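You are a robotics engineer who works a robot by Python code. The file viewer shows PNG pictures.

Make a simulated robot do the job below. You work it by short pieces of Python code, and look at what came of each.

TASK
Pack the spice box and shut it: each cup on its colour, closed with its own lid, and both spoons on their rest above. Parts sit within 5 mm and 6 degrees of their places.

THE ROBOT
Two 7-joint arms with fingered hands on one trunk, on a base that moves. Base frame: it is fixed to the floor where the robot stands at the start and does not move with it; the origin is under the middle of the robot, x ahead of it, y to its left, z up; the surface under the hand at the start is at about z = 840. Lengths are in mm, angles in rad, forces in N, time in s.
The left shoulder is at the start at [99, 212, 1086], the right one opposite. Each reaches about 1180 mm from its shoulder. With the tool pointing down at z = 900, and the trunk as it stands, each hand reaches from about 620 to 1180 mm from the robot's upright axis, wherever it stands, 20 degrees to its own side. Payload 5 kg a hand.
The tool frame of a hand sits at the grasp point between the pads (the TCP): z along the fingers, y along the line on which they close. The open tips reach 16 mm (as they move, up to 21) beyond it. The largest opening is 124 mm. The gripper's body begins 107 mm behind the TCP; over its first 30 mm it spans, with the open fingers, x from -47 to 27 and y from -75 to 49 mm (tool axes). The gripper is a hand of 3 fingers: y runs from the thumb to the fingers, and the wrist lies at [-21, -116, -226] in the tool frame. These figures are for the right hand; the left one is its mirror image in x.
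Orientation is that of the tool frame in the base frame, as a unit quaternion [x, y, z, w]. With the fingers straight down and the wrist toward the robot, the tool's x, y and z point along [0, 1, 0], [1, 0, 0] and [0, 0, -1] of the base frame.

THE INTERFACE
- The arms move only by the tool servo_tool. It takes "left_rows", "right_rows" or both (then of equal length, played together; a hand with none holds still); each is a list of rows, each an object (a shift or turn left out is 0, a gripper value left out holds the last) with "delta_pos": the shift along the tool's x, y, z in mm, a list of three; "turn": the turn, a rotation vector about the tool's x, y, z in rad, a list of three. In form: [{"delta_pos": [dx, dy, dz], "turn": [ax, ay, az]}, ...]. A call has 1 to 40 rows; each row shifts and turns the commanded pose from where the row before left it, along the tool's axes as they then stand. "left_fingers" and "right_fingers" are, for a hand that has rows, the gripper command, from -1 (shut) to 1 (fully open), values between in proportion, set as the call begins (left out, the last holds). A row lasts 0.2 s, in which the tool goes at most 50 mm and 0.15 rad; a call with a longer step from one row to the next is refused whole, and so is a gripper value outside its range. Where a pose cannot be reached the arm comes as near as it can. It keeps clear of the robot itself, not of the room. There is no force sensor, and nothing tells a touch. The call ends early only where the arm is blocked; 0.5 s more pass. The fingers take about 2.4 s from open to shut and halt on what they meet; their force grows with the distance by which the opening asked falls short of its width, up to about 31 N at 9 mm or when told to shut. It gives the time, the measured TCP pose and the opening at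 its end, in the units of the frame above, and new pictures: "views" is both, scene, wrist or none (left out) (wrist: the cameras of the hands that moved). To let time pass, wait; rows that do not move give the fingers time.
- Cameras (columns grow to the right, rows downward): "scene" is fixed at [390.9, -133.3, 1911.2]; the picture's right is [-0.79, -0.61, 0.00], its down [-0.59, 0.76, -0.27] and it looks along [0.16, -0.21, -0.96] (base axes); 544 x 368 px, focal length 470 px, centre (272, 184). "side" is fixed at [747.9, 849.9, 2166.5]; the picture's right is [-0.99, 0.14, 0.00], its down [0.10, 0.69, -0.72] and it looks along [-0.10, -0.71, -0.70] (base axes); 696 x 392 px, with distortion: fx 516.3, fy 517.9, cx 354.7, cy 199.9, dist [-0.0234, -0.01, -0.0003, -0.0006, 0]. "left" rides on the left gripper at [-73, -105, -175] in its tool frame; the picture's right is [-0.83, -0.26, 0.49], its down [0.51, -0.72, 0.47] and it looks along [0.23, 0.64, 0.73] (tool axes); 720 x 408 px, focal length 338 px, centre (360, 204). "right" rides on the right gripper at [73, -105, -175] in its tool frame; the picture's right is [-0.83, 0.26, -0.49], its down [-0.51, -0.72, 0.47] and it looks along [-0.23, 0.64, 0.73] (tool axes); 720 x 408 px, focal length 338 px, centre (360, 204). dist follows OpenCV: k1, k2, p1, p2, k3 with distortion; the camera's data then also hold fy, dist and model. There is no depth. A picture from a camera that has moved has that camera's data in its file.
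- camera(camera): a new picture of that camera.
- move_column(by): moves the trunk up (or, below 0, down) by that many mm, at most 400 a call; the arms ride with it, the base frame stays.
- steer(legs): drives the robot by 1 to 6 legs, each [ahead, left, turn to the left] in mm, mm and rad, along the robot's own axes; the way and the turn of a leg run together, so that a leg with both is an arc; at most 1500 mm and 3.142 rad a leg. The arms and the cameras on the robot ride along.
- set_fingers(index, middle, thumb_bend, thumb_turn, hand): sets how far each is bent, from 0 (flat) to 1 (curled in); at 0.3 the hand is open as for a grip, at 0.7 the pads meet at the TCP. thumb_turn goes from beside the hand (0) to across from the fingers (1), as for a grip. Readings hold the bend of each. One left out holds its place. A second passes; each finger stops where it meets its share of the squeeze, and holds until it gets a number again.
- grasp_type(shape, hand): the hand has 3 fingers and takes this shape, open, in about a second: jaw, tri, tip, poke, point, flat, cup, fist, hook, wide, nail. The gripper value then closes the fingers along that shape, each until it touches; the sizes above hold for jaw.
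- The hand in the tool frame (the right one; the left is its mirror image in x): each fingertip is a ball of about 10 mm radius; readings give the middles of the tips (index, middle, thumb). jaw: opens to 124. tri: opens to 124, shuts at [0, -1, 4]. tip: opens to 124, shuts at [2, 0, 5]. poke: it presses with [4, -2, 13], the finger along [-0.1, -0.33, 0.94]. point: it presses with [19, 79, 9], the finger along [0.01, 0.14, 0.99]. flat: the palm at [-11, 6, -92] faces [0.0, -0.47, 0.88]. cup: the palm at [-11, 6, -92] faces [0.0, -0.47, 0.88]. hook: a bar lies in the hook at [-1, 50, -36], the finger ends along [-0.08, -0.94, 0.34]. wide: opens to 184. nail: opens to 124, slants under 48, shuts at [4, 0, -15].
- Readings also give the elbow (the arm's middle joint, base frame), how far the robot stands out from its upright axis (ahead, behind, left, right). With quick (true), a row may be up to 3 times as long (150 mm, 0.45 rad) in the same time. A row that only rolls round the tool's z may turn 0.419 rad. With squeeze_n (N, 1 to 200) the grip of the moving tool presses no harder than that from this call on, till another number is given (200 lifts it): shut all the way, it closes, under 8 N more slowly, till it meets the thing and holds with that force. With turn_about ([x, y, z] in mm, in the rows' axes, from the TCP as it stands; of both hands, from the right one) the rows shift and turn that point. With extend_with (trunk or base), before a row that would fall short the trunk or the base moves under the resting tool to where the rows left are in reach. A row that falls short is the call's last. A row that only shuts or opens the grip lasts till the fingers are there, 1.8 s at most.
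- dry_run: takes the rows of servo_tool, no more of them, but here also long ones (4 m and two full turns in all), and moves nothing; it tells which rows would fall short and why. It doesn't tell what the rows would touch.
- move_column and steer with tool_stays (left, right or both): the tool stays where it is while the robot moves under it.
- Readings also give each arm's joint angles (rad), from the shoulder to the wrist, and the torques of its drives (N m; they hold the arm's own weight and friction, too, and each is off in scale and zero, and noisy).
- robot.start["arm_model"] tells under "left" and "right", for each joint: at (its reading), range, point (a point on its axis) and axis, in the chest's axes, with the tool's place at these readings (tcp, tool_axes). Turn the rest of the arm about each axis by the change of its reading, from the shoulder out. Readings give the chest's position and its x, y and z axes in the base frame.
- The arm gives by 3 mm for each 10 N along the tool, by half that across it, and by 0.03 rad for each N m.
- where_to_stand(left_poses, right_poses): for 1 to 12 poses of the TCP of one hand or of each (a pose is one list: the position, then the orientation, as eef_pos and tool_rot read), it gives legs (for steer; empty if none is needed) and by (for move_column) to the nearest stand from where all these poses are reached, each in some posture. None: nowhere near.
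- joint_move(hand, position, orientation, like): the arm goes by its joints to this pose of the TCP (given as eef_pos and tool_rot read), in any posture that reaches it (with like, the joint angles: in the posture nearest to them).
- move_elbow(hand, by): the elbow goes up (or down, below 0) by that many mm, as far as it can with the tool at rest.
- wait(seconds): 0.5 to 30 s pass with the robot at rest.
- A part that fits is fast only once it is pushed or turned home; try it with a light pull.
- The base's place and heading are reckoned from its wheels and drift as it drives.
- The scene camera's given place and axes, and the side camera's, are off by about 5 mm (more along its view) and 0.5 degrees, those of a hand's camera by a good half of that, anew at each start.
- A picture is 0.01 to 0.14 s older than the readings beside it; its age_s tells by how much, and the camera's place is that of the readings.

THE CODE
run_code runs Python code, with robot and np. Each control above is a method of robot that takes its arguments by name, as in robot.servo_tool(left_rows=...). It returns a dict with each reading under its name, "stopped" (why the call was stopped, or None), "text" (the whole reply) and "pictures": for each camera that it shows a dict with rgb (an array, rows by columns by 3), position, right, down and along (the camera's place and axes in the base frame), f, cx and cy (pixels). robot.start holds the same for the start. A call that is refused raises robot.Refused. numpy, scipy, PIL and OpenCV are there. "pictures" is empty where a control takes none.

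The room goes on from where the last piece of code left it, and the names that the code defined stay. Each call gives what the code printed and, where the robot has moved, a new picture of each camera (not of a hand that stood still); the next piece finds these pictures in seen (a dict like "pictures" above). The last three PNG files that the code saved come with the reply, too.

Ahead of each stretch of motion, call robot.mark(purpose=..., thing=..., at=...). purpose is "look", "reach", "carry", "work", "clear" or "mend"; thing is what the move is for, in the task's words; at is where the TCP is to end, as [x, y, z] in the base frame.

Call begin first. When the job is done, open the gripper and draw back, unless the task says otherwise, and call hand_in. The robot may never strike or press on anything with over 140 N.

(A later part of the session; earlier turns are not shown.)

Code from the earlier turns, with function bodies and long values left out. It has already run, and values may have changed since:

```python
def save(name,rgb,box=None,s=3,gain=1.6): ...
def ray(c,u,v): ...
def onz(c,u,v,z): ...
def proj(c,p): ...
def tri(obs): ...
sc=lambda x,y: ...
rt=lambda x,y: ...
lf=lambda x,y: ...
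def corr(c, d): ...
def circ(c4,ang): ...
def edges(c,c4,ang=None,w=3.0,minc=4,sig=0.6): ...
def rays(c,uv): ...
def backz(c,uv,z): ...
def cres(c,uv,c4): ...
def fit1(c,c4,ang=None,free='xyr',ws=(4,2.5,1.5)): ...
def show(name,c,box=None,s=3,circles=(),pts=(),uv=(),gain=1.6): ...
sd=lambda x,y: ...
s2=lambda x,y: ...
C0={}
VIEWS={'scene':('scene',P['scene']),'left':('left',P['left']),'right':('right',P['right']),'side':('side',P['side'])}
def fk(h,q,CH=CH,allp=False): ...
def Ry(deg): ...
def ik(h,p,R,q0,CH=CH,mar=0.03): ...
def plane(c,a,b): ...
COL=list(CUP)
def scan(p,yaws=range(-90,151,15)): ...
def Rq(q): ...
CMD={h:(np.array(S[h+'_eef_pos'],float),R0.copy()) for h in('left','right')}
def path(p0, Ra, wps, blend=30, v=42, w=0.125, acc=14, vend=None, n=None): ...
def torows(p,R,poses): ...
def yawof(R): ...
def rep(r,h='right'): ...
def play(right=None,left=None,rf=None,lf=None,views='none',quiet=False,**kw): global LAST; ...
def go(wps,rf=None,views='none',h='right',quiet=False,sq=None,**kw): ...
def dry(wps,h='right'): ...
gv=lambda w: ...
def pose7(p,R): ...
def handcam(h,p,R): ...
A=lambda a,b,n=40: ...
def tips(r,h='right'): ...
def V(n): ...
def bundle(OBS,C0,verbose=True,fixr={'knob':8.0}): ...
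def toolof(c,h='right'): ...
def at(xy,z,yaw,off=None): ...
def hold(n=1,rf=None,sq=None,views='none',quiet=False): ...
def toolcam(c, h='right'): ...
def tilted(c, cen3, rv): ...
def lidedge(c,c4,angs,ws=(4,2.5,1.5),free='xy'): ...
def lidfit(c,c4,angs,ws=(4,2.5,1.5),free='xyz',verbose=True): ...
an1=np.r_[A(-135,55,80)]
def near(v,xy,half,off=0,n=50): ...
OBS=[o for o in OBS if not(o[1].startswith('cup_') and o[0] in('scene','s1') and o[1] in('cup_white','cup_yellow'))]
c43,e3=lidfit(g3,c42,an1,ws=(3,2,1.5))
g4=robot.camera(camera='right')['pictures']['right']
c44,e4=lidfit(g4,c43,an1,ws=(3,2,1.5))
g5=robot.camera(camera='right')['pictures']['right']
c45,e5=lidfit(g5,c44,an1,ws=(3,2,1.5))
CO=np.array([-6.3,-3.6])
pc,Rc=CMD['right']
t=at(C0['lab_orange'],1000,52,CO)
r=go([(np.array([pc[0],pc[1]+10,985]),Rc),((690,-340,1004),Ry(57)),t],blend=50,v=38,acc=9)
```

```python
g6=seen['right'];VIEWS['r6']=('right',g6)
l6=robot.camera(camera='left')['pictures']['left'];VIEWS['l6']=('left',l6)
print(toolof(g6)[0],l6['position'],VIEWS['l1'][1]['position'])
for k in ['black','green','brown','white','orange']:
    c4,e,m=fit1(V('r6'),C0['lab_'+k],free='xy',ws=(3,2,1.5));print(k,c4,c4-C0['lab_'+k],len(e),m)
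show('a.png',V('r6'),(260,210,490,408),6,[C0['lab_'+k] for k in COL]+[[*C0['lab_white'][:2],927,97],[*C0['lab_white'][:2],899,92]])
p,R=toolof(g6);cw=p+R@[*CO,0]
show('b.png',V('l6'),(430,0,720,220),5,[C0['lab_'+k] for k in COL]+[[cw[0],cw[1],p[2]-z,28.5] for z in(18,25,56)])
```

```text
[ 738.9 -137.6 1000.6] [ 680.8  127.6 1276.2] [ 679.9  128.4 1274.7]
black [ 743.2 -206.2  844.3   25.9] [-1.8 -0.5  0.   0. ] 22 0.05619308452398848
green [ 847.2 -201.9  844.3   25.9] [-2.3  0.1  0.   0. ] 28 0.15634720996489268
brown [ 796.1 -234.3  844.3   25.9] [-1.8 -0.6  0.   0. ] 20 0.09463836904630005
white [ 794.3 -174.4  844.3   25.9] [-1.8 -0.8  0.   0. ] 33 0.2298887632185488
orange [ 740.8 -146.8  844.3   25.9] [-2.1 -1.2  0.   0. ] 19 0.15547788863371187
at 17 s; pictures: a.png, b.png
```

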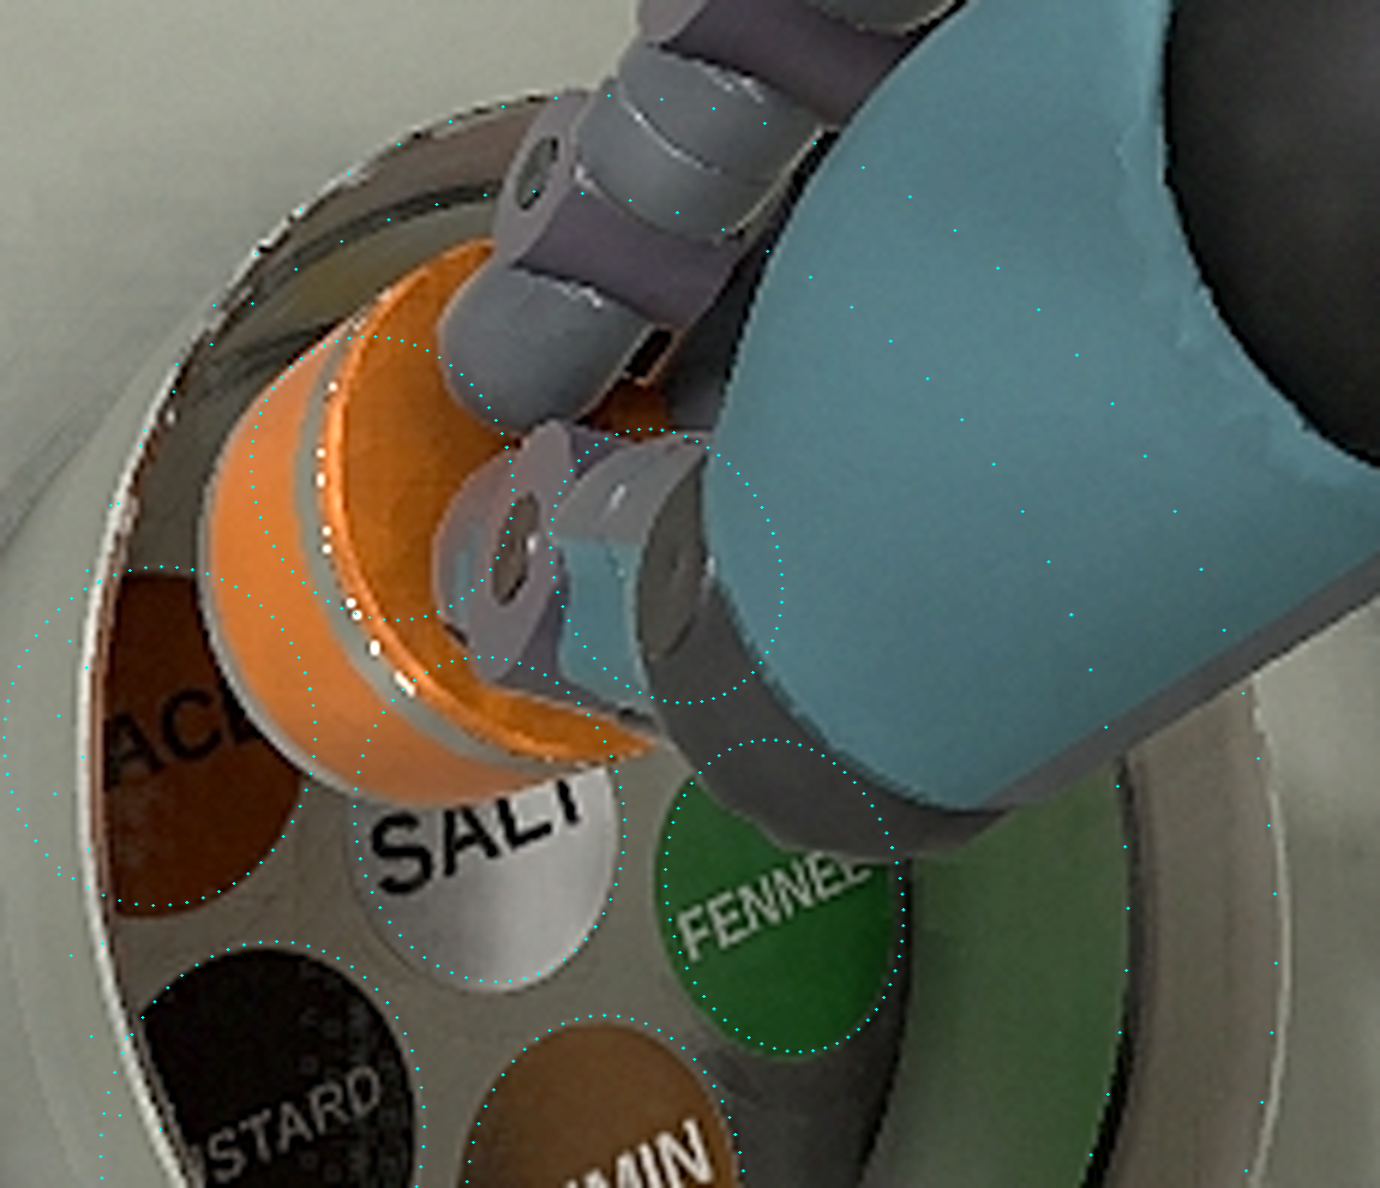

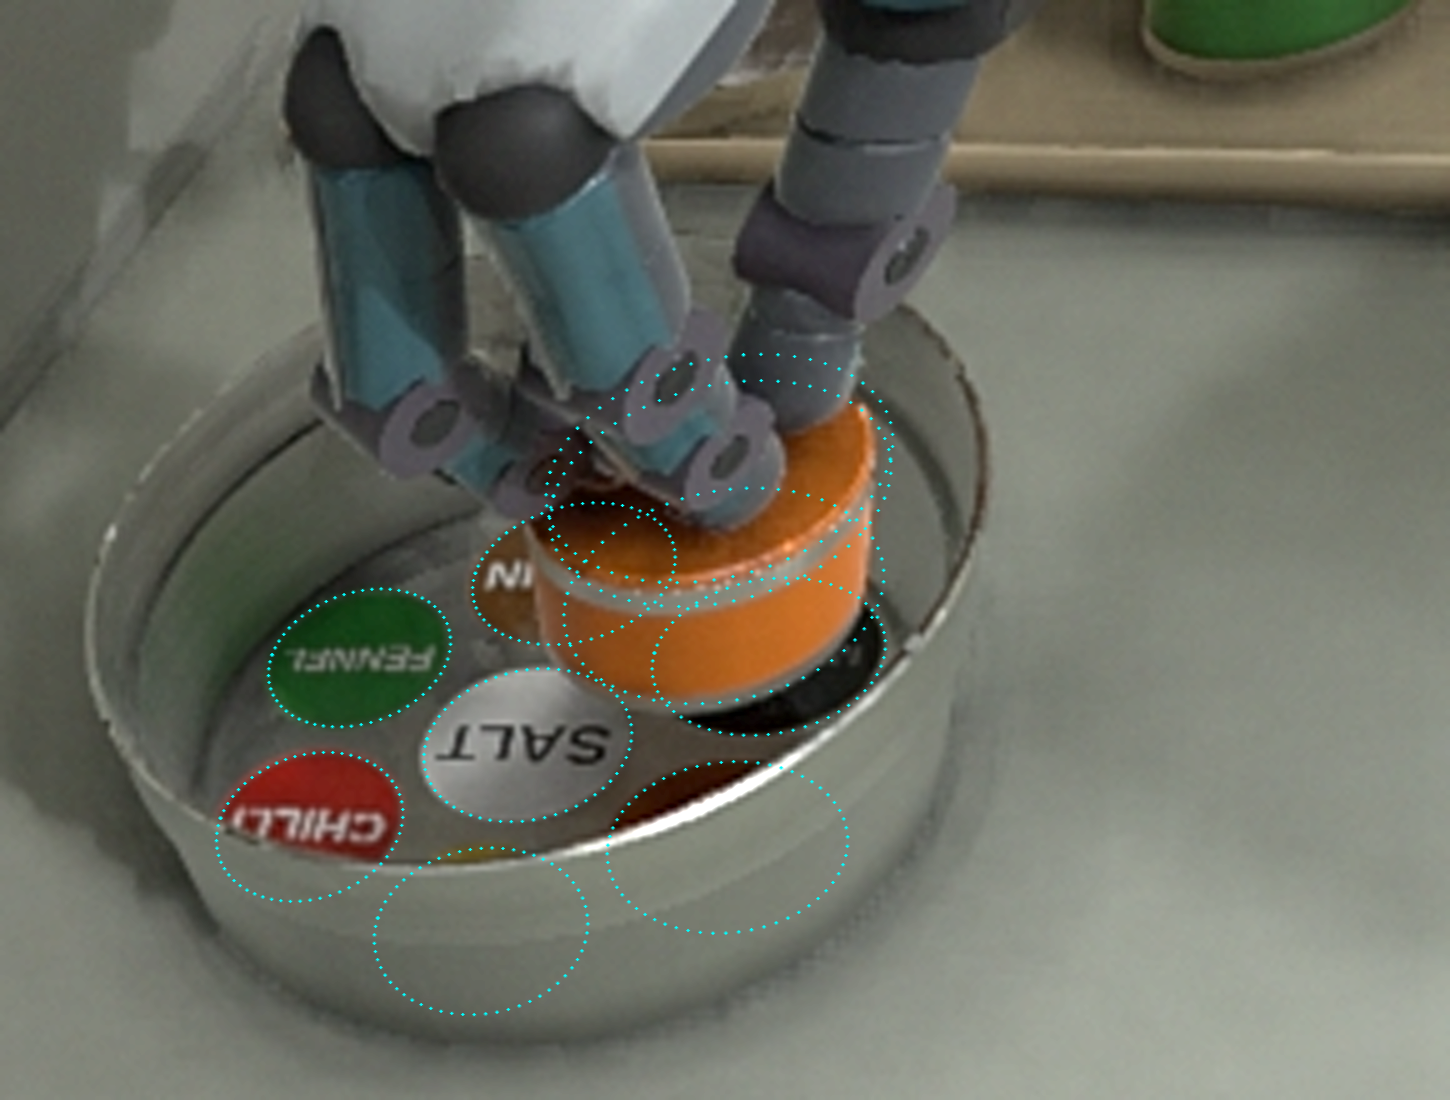

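```python
def align(v,keys,free_rot=False,ws=(3,2,1.5)):
    # shift a view (world xy) so that known circles fit
    c=V(v);ds=[];w=[]
    for k in keys:
        try:
            c4,e,m=fit1(c,C0[k],free='xy',ws=ws)
            if len(e)>=15 and m<0.35: ds.append(c4[:2]-C0[k][:2]);w.append(len(e))
        except Exception as ex: pass
    ds=np.array(ds);d=np.median(ds,0);print(v,'offsets',ds.round(1).tolist())
    o=dict(c);o['position']=c['position']-[d[0],d[1],0];return o,d
cr,dr=align('r6',['lab_'+k for k in('black','green','brown','white','orange')])
cl,dl=align('l6',['lab_'+k for k in('green','red','white')])
p,R=toolof(g6);p=p-[*dr,0]
L=lambda x,y:(cl,430+x/5,y/5)
for n,o in {'indexDIP':[(cr,260+533/6,210+172/6),L(730,458)],'indexPIP':[(cr,374.5,201),L(675,378)],'thumbIP':[(cr,260+513/6,210+547/6),L(905,255)]}.items():
    q,res=tri(o);print(n,R.T@(q-p),res)
def onx(c,u,v,x):
    o,d=ray(c,u,v);o=R.T@(o-p);d=R.T@d;return o+d*(x-o[0])/d[0]
print('midPIP',onx(*L(435,422),-8),onx(*L(435,422),-12),'midDIP',onx(*L(553,468),-7))
cw=p+R@[*CO,0];print('cup from right',cw)
for z in(25,51,56):
    c4,e,m=fit1(cl,[cw[0]+1,cw[1],p[2]-z,28.5],near(cl,cw,65),free='xy',ws=(3,2,1.5));print(z,c4,len(e),m)
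tc=toolcam(g6)
for z in(25,51,56):
    c4,e,m=fit1(tc,[*CO,z,28.5],near(tc,CO,60),free='xy',ws=(2,1.5));print(z,c4,len(e),m)
```

```text
r6 offsets [[-1.8, -0.5], [-2.3, 0.1], [-1.8, -0.6], [-1.8, -0.8], [-2.1, -1.2]]
l6 offsets [[0.4, 0.3], [0.6, 0.1], [0.7, 0.0]]
indexDIP [ 19.1   9.6 -12.2] [array([1.1, 0. ]), array([0.7, 0.4])]
indexPIP [ 21.4  20.6 -41.3] [array([1.7, 0. ]), array([1. , 0.7])]
thumbIP [ 11.4 -30.6 -19.7] [array([1.6, 0. ]), array([0.9, 0.5])]
midPIP [ -8.   44.5 -36.2] [-12.   42.2 -31.8] midDIP [-7.  24.7 -7.5]
cup from right [ 743.5 -143.8 1000.6]
25 [ 743.9 -142.1  975.6   28.5] 50 0.10686010603789207
51 [ 742.4 -141.5  949.6   28.5] 25 0.38007277920132887
56 [ 743.9 -141.8  944.6   28.5] 42 0.09910315801672606
25 [-7.4 -2.2 25.  28.5] 46 0.15878488728709714
51 [-5.2 -3.9 51.  28.5] 22 0.1447120483560459
56 [-5.3 -3.7 56.  28.5] 48 0.08994796248312084
at 17 s; pictures: none, as the robot has not moved
```

```python
BC=C0['lab_white'][:2].copy()
def inward(k):
    d=BC-C0['lab_'+k][:2];n=np.linalg.norm(d);return np.r_[d/n,0] if n>5 else np.zeros(3)
pc,Rc=CMD['right']
tgt=pc+[-0.5,-2.9,0];tgt[2]=0
robot.mark(purpose='carry',thing='orange cup',at=(tgt+[0,0,900]).tolist())
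r=go([(tgt+2.5*inward('orange')+[0,0,985],Rc),(tgt+2.5*inward('orange')+[0,0,947],Rc)],v=16,acc=8,blend=8)
g7=robot.camera(camera='right')['pictures']['right'];VIEWS['r7']=('right',g7)
l7=robot.camera(camera='left')['pictures']['left'];VIEWS['l7']=('left',l7)
p,R=toolof(g7);print(p)
cl,dl=align('l7',['lab_'+k for k in('green','red','white','brown')])
cw=np.r_[C0['lab_orange'][:2],0]+2.5*inward('orange')
c4,e,m=fit1(cl,[cw[0],cw[1],p[2]-25,28.5],near(cl,cw,50,off=0),free='xy',ws=(2,1.5));print(c4,len(e),m,cw)
show('a.png',cl,(430,20,660,220),6,[[cw[0],cw[1],p[2]-z,28.5] for z in(18,25)])
show('b.png',V('r7'),(240,180,490,408),5,[C0['lab_'+k] for k in COL]+[[*BC,927,97]])
```

```text
right t=18.5 stop=None pos=[ 742.8 -143.4  946.4] err=[ 0.9 -0.4 -0.6] rot err=[-0.1 -0.2  0.1] yaw=52.1 w=2.1 tips=[[9.8, 2.9, 3.6], [-15.7, 7.5, 5.5], [0.8, -18.3, 2.8]] elbow=[377.9, -527.8, 1321.2] q=[-0.166, 2.375, 0.723, 1.899, 2.131, -0.552, -0.169]
[ 740.3 -142.6  947.8]
l7 offsets [[0.3, -0.2], [0.7, 0.1], [0.6, 0.3]]
[ 745.3 -146.5  922.8   28.5] 48 0.10360489184787294 [ 745.1 -146.8    0. ]
at 19 s; pictures: scene, right, side, a.png, b.png
```

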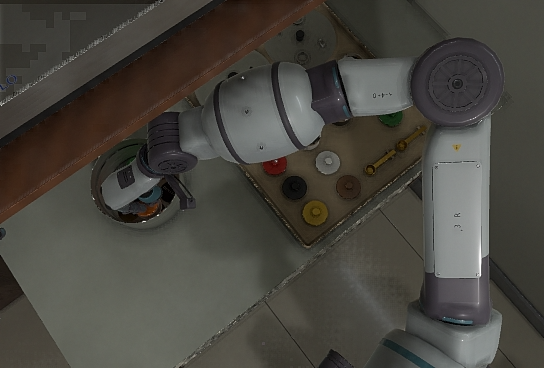

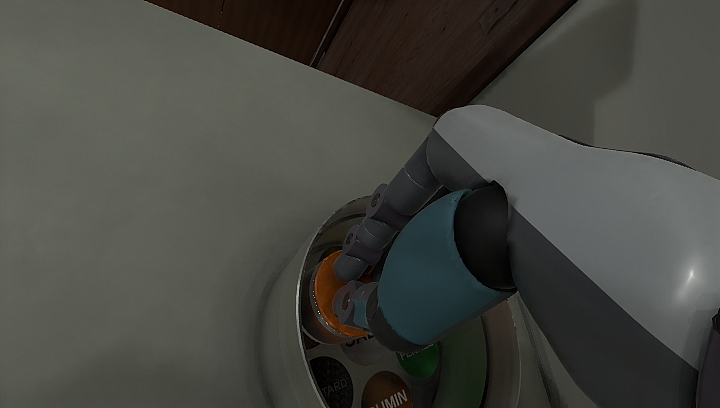

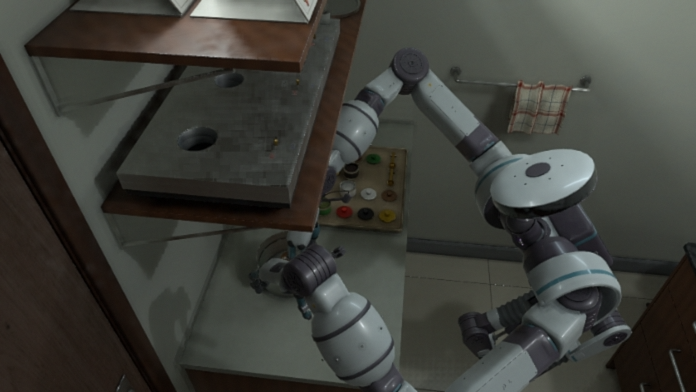

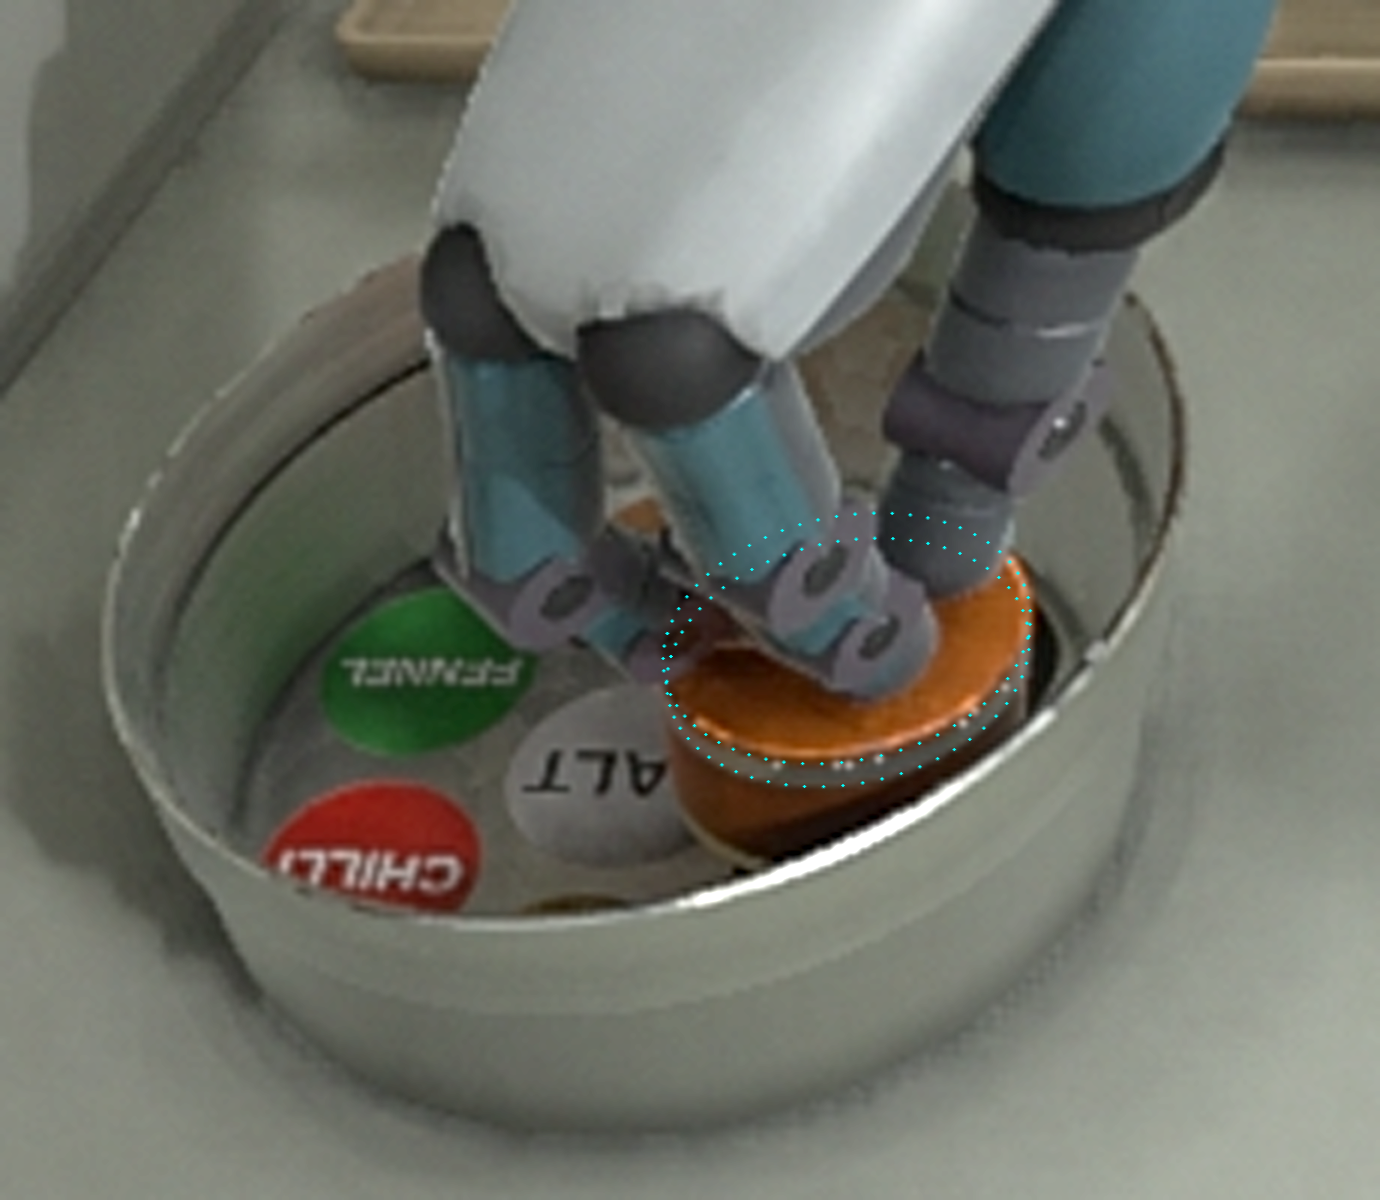

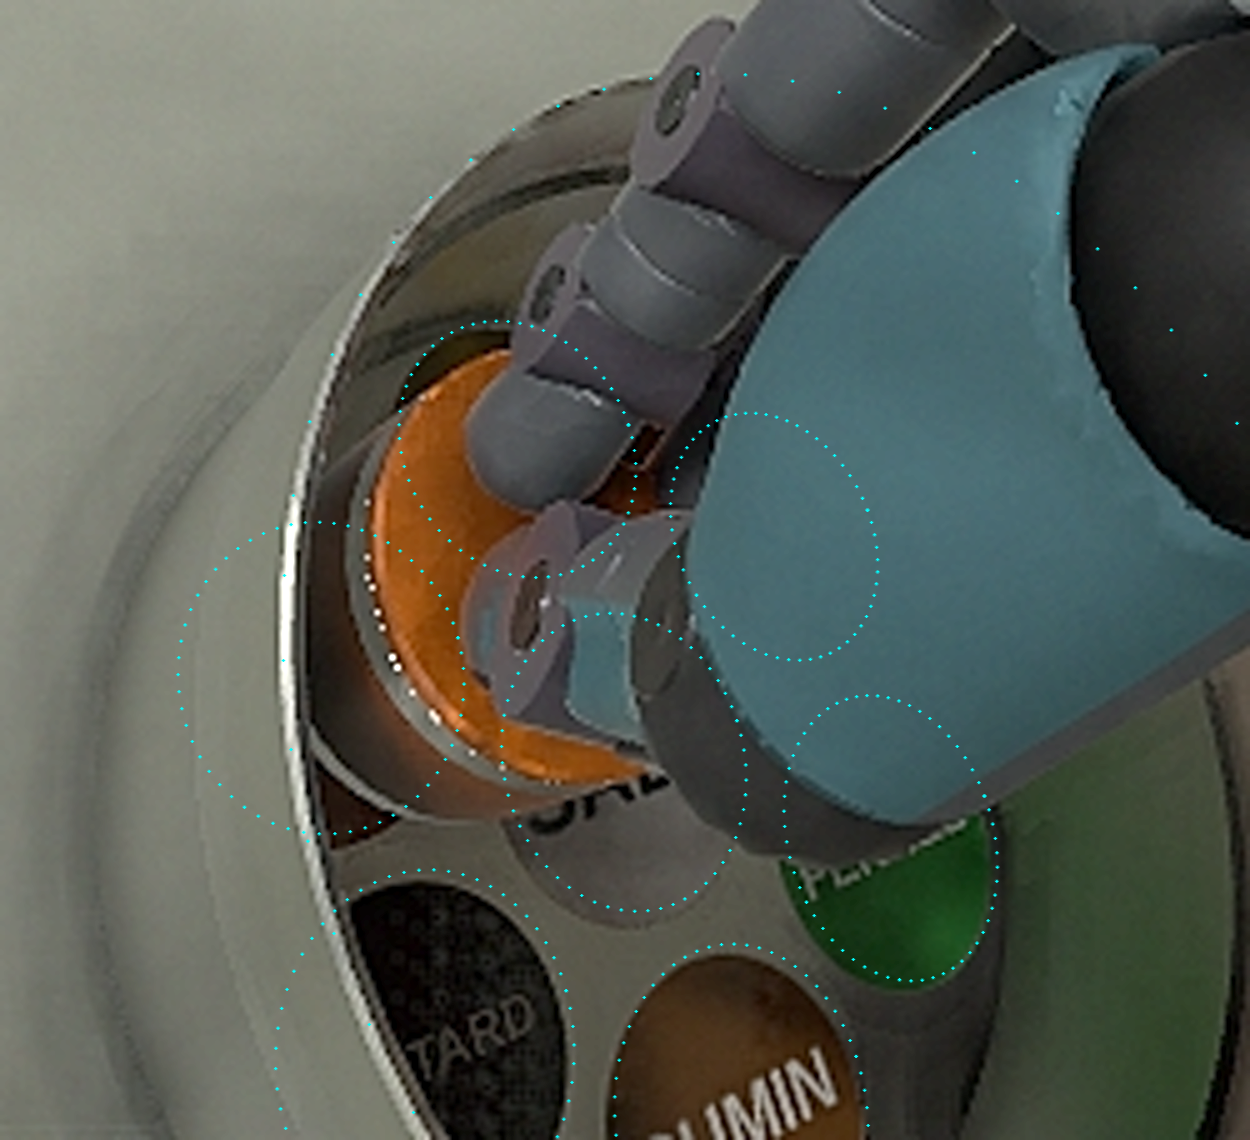

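```python
r=go([(tgt+2.2*inward('orange')+[0,0,915],Rc),(tgt+0.5*inward('orange')+[0,0,906],Rc),(tgt+0.5*inward('orange')+[0,0,900],Rc)],v=14,acc=8,blend=5,vend=2.5)
l8=robot.camera(camera='left')['pictures']['left'];VIEWS['l8']=('left',l8)
cl,dl=align('l8',['lab_'+k for k in('green','red','white','brown')])
cw=C0['lab_orange'][:2]
show('a.png',cl,(430,20,660,220),6,[[cw[0],cw[1],884,28.5],[*BC,927,97]])
```

```text
right t=20.2 stop=None pos=[ 741.3 -142.8  903.6] err=[ 1.2 -0.8  3.6] rot err=[ 0.  -0.3 -0.1] yaw=51.9 w=2.1 tips=[[8.9, 1.9, 4.5], [-15.7, 7.5, 5.5], [0.6, -16.8, 2.8]] elbow=[390.3, -520.0, 1313.4] q=[-0.208, 2.393, 0.677, 1.915, 2.082, -0.466, -0.15]
l8 offsets [[0.9, -0.2], [0.7, -0.0]]
at 20 s; pictures: scene, right, side, a.png
```

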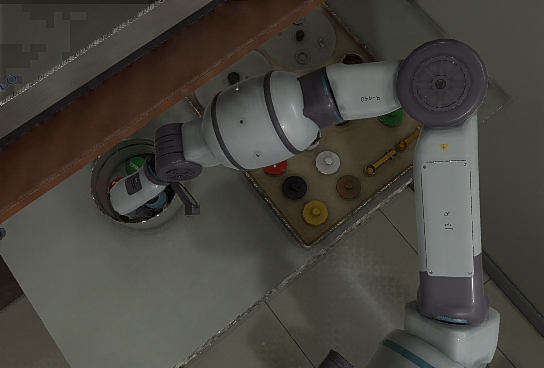

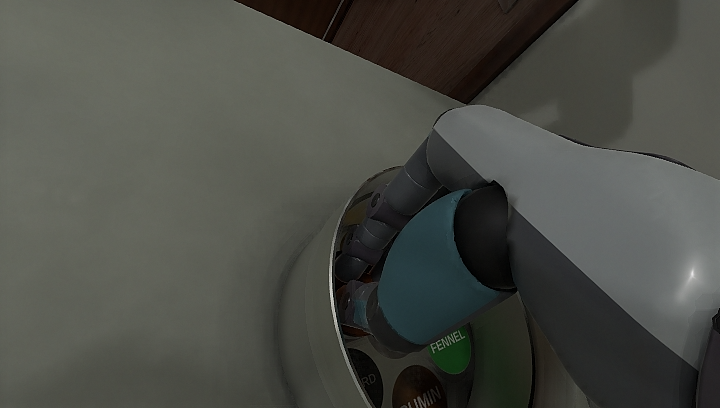

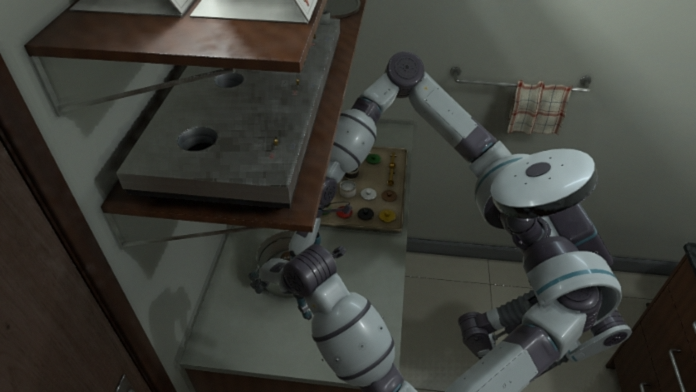

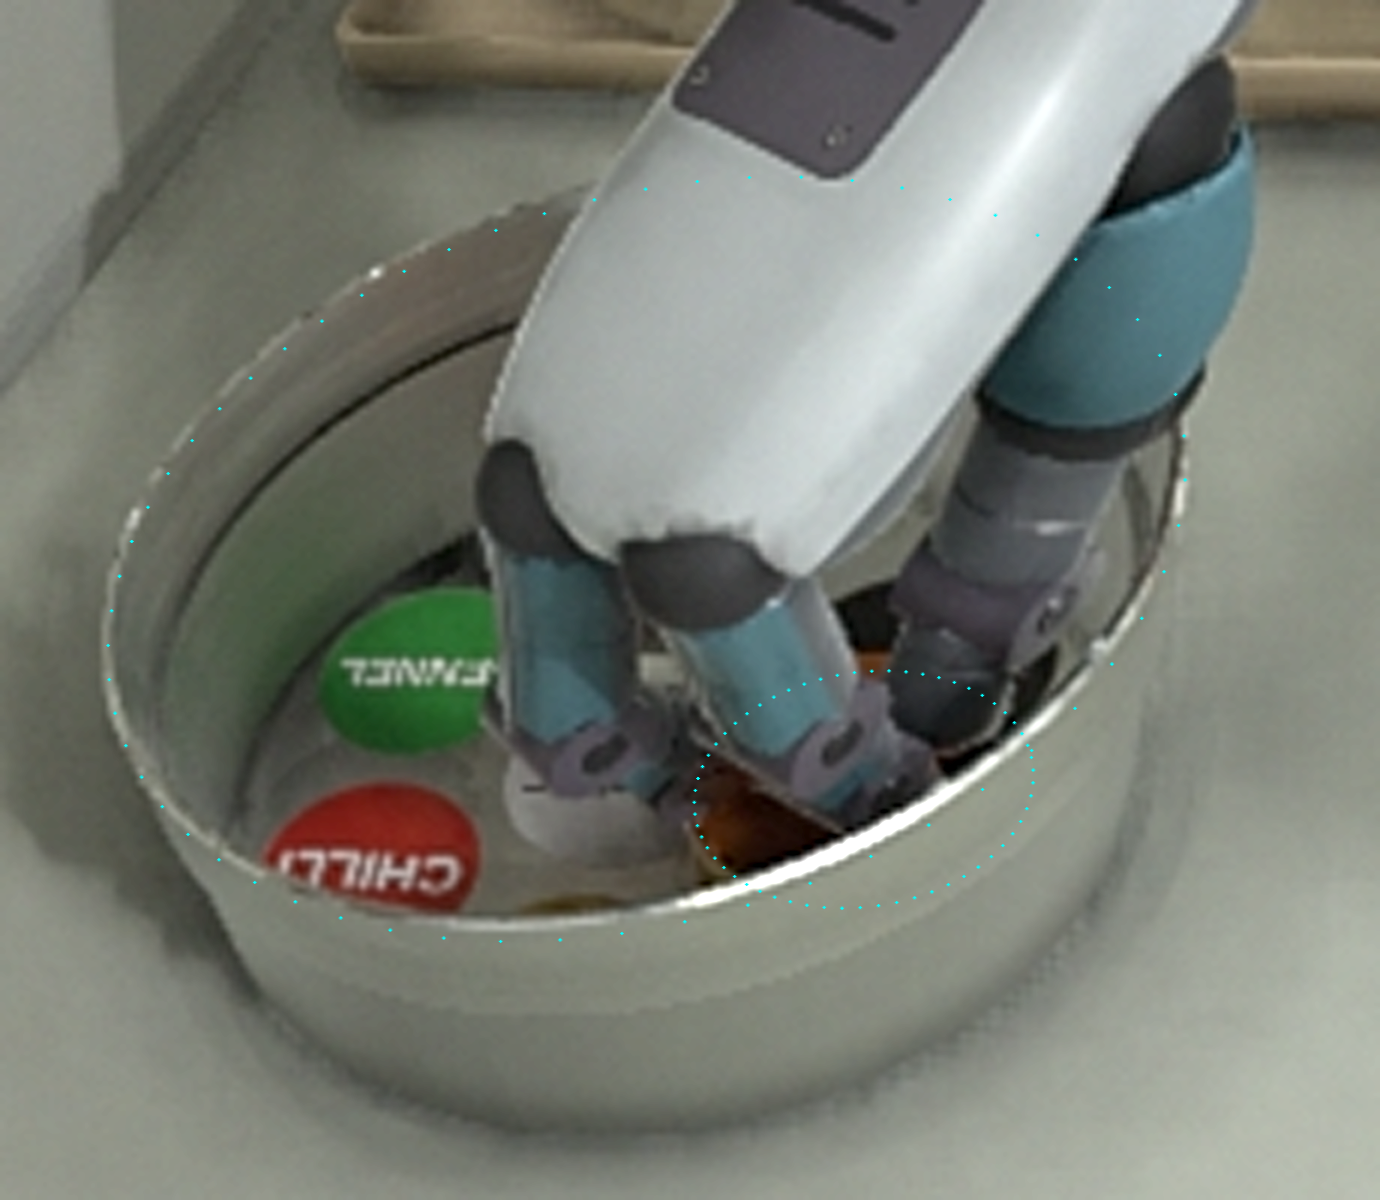

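```python
KOFF=np.array([-5,-1.5,0])
def release(z=904,w=24):
    pc,Rc=CMD['right'];q=np.array([pc[0],pc[1],z])
    robot.mark(purpose='clear',thing=THING,at=[pc[0],pc[1],960])
    return play(right=[(q,Rc)]*3,rf=gv(w))
THING='orange cup'
release()
def tolid(k,yaw,z=897):
    pc,Rc=CMD['right'];t=at(C0['lid_'+k],z,yaw)
    robot.mark(purpose='reach',thing=k+' lid',at=t[0].tolist())
    y0=yawof(Rc);a=np.array([pc[0],pc[1],985.]);b=t[0].copy();b[2]=935
    return go([(a,Rc),(b,t[1]),t],rf=gv(26),blend=[42,35],v=45,acc=12)
r=tolid('green',65)
g=robot.camera(camera='right')['pictures']['right'];VIEWS['r8']=('right',g)
l=robot.camera(camera='left')['pictures']['left'];VIEWS['l9']=('left',l)
print(toolof(g)[0]-CMD['right'][0])
c4,e,m=fit1(V('r8'),C0['lid_green'],free='xy');print(c4,c4-C0['lid_green'],len(e),m)
c5,e,m=fit1(V('r8'),[*c4[:2],864.5,8],free='xy',ws=(2,1.5));print(c5,len(e),m)
show('a.png',V('r8'),(200,150,450,400),5,[c4,c5],pts=tips(r))
VIEWS['s2']=('scene',robot.camera(camera='scene')['pictures']['scene'])
show('b.png',V('s2'),(80,125,200,245),9,[[*C0['lab_orange'][:2],884.5,28.5],[*C0['lab_orange'][:2],898,8]])
```

```text
right t=21.2 stop=None pos=[ 740.  -142.5  904.1] err=[-0.1 -0.5  0.1] rot err=[-0.1 -0.2 -0.1] yaw=51.9 w=20.6 tips=[[9.2, 10.1, 4.3], [-15.5, 19.0, 3.5], [1.0, -25.0, 2.6]] elbow=[387.2, -520.0, 1310.6] q=[-0.208, 2.393, 0.679, 1.913, 2.084, -0.471, -0.15]
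right t=25.8 stop=None pos=[ 436.5 -670.7  894.9] err=[ 0.2  2.9 -2.1] rot err=[ 0.   0.2 -0.2] yaw=64.8 w=26.2 tips=[[9.9, 23.0, 4.5], [-16.0, 23.6, 5.1], [0.7, -24.2, 3.3]] elbow=[26.4, -659.8, 933.1] q=[0.082, 1.148, 1.031, 1.724, 1.901, -1.824, -1.124]
[-0.5  0.8 -0.5]
numpy/_core/fromnumeric.py:3860: RuntimeWarning: Mean of empty slice.
  return _methods._mean(a, axis=axis, dtype=dtype,
numpy/_core/_methods.py:144: RuntimeWarning: invalid value encountered in scalar divide
  ret = ret.dtype.type(ret / rcount)
[ 440.2 -677.1  850.6   28.8] [0. 0. 0. 0.] 0 nan
[ 440.2 -677.1  864.5    8. ] 0 nan
at 26 s; pictures: scene, right, side, a.png, b.png
```

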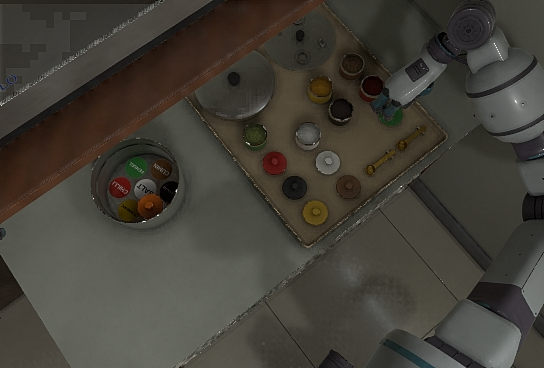

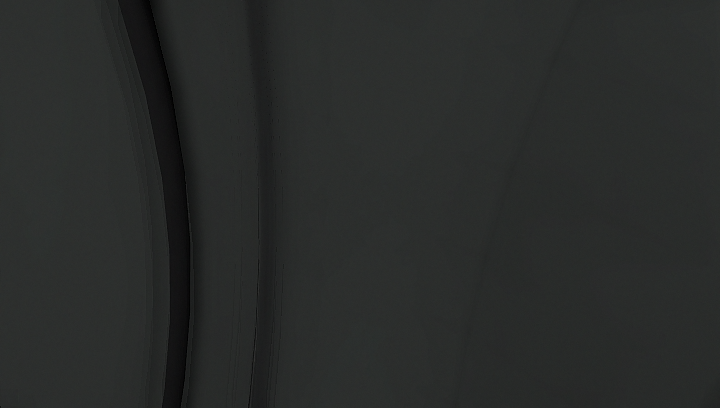

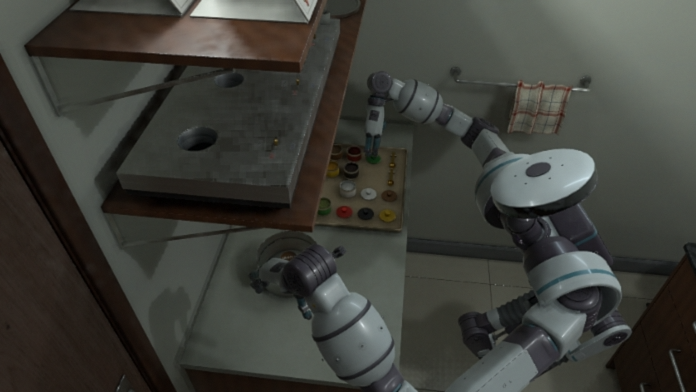

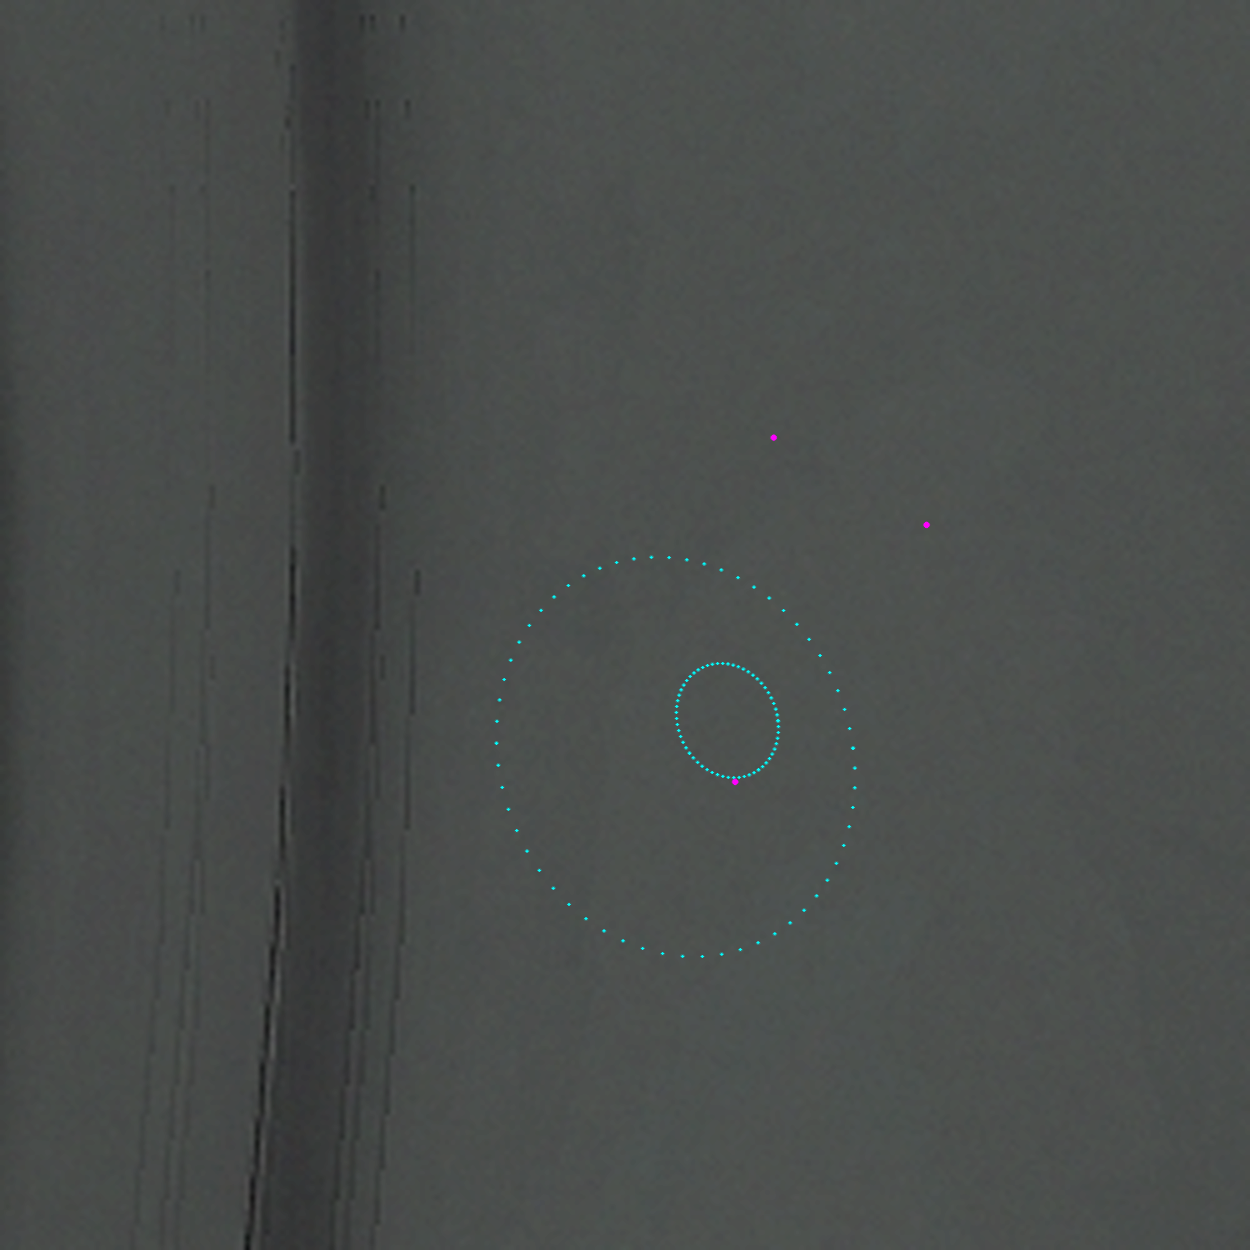

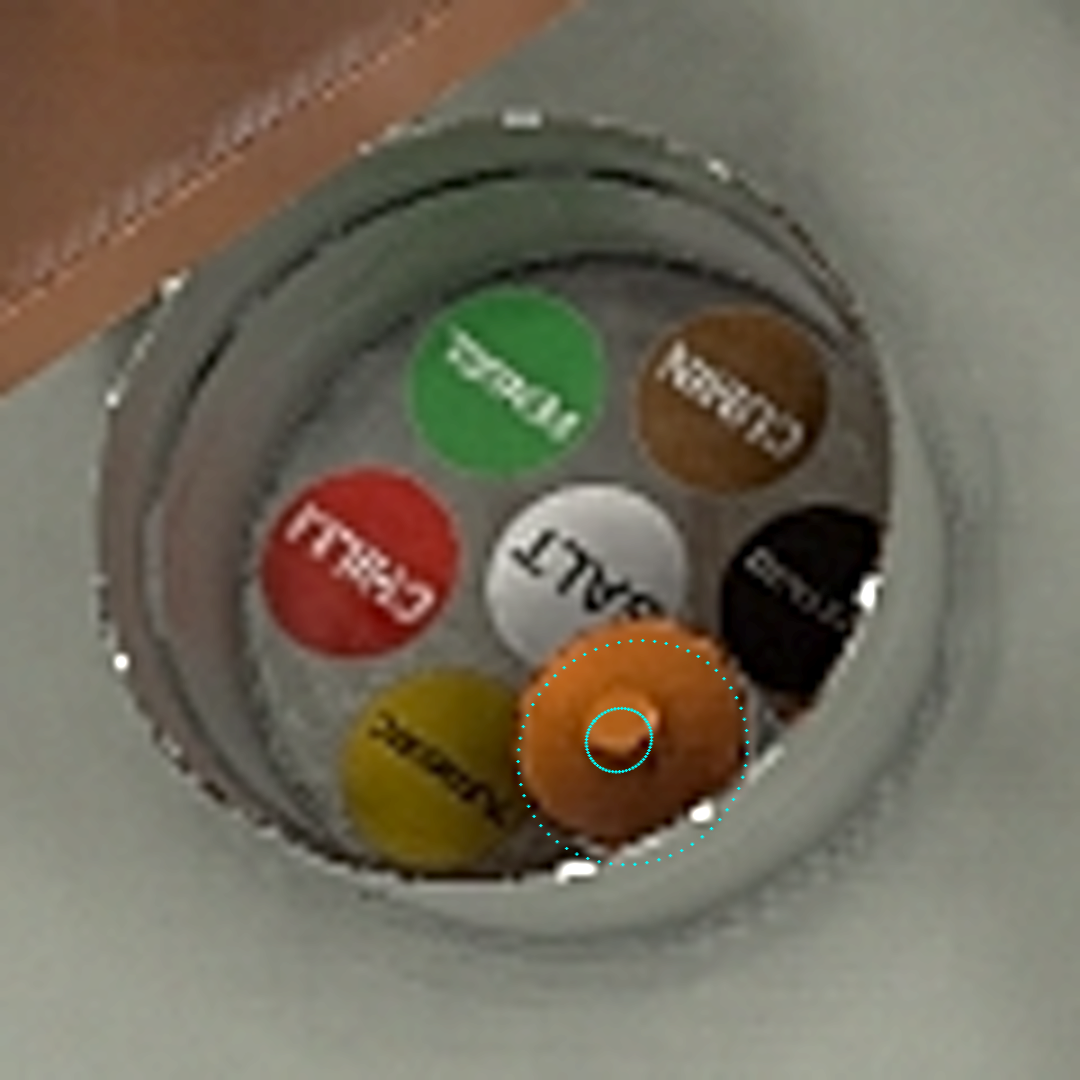

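```python
cs,ds=align('s2',['lab_'+k for k in('green','red','brown','white')],ws=(1.5,1.2))
cl,dl=align('l9',['lab_'+k for k in('green','red','brown','white')])
x0=C0['lab_orange'][:2]+[3,-4]
c4,e,m=fit1(cs,[*x0,884.5,28.7],free='xy',ws=(2,1.5));print('scene',c4,c4[:2]-C0['lab_orange'][:2],len(e),m)
c5,e,m=fit1(cl,[*x0,885,28.7],near(cl,x0,90,off=180),free='xy',ws=(3,2,1.5));print('left',c5,c5[:2]-C0['lab_orange'][:2],len(e),m)
c6,e,m=fit1(cl,[*c5[:2],898,8],free='xy',ws=(2,1.5));print('left knob',c6,c6[:2]-C0['lab_orange'][:2],len(e),m)
show('a.png',cl,(430,20,660,220),6,[c5,c6,[*C0['lab_orange'][:2],885,28.7]])
for v in('r6','r7'):
    for k in ['black','green','brown','white']:
        c4,e,m=fit1(V(v),C0['lab_'+k]-[2,.5,0,0],free='xy',ws=(2,1.5))
        if len(e)>14: OBS.append((v,'lab_'+k,e))
```

```text
s2 offsets [[0.8, -0.2], [0.2, 0.1], [0.1, -0.5], [0.2, -0.0]]
l9 offsets [[1.1, -0.3], [0.8, 0.4], [0.7, -0.0], [1.0, -0.2]]
scene [ 746.  -149.7  884.5   28.7] [ 3.1 -4.1] 39 0.2614090315098703
left [ 745.5 -150.9  885.    28.7] [ 2.6 -5.3] 46 0.11339631501735178
left knob [ 745.2 -150.4  898.     8. ] [ 2.3 -4.7] 40 0.21027113869620795
at 26 s; pictures: a.png
```

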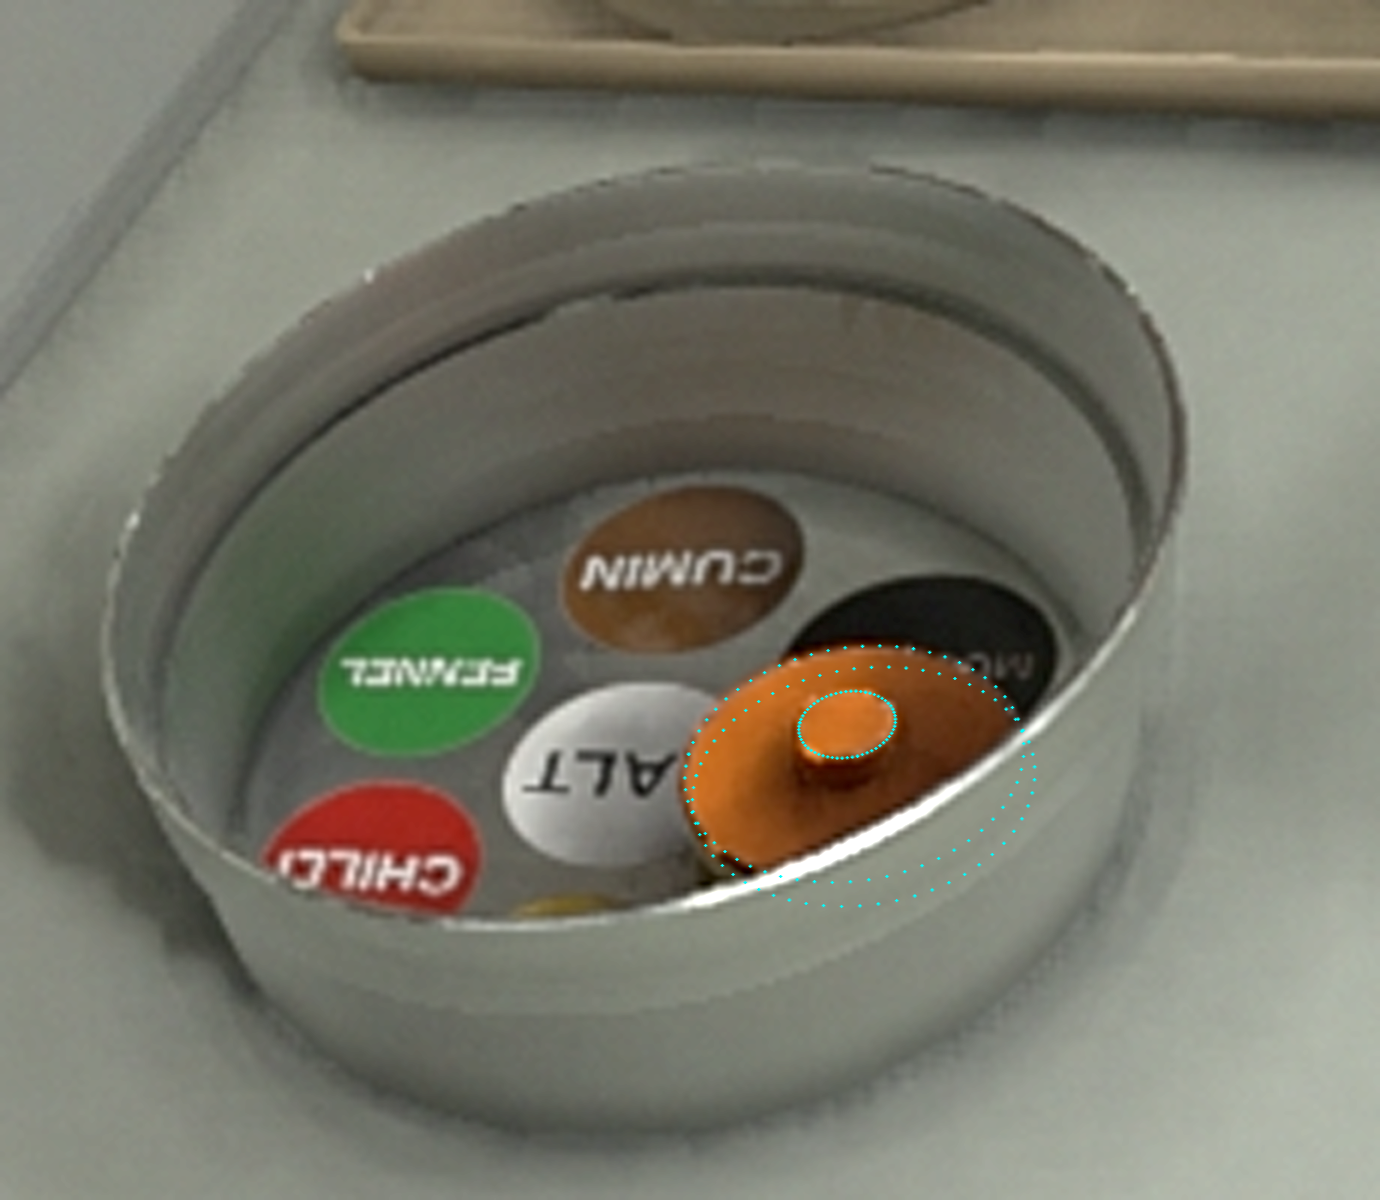

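```python
O=np.array([517.5,-387.5]);du=np.array([73.5,-19.8]);dv_=np.array([-26.1,-96.7])
GL={'yellow':(-1,0),'black':(0,0),'red':(1,0),'brown':(-1,1),'white':(0,1),'orange':(0,2),'green':(0,3)}
GC={'green':(2,0),'white':(1,1),'orange':(2,1),'black':(1,2),'yellow':(2,2),'red':(1,3),'brown':(2,3)}
LID={k:O+du*a+dv_*b for k,(a,b) in GL.items()};CUPXY={k:O+du*a+dv_*b for k,(a,b) in GC.items()}
for k in COL: print(k,LID[k]-C0['lid_'+k][:2],CUPXY[k]-C0['cup_'+k][:2])
t=at(LID['green'],869.3,65)
robot.mark(purpose='reach',thing='green lid',at=t[0].tolist())
r=go([t],v=14,acc=8,vend=4)
r=hold(4,rf=-1,sq=10)
```

```text
green [-1.  -0.5] [ 1.3 -0.1]
orange [-0.  -0.2] [ 0.7 -0.4]
white [ 0.  -0.2] [ 0.6 -1.1]
black [-0.  0.] [ 0.1 -0. ]
yellow [-0.1 -0.3] [ 0.4 -0.8]
red [-0.1 -0.1] [-0.3 -0.5]
brown [-0.2 -0.6] [-0.2 -0.8]
right t=27.0 stop=None pos=[ 435.8 -673.3  869.5] err=[0.5 0.8 0.2] rot err=[-0.1  0.2 -0.2] yaw=64.8 w=26.2 tips=[[9.9, 23.0, 4.5], [-16.0, 23.6, 5.1], [0.7, -24.2, 3.3]] elbow=[18.0, -657.9, 923.6] q=[0.061, 1.127, 1.009, 1.726, 1.883, -1.792, -1.159]
right t=28.9 stop=None pos=[ 435.8 -673.2  869.5] err=[0.5 0.9 0.2] rot err=[-0.1  0.2 -0.2] yaw=64.8 w=4.7 tips=[[8.1, 9.9, 5.3], [-16.6, 13.3, 5.0], [0.9, -14.1, 3.4]] elbow=[18.0, -657.9, 923.6] q=[0.061, 1.127, 1.009, 1.728, 1.883, -1.792, -1.159]
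at 29 s; pictures: scene, right, side
```

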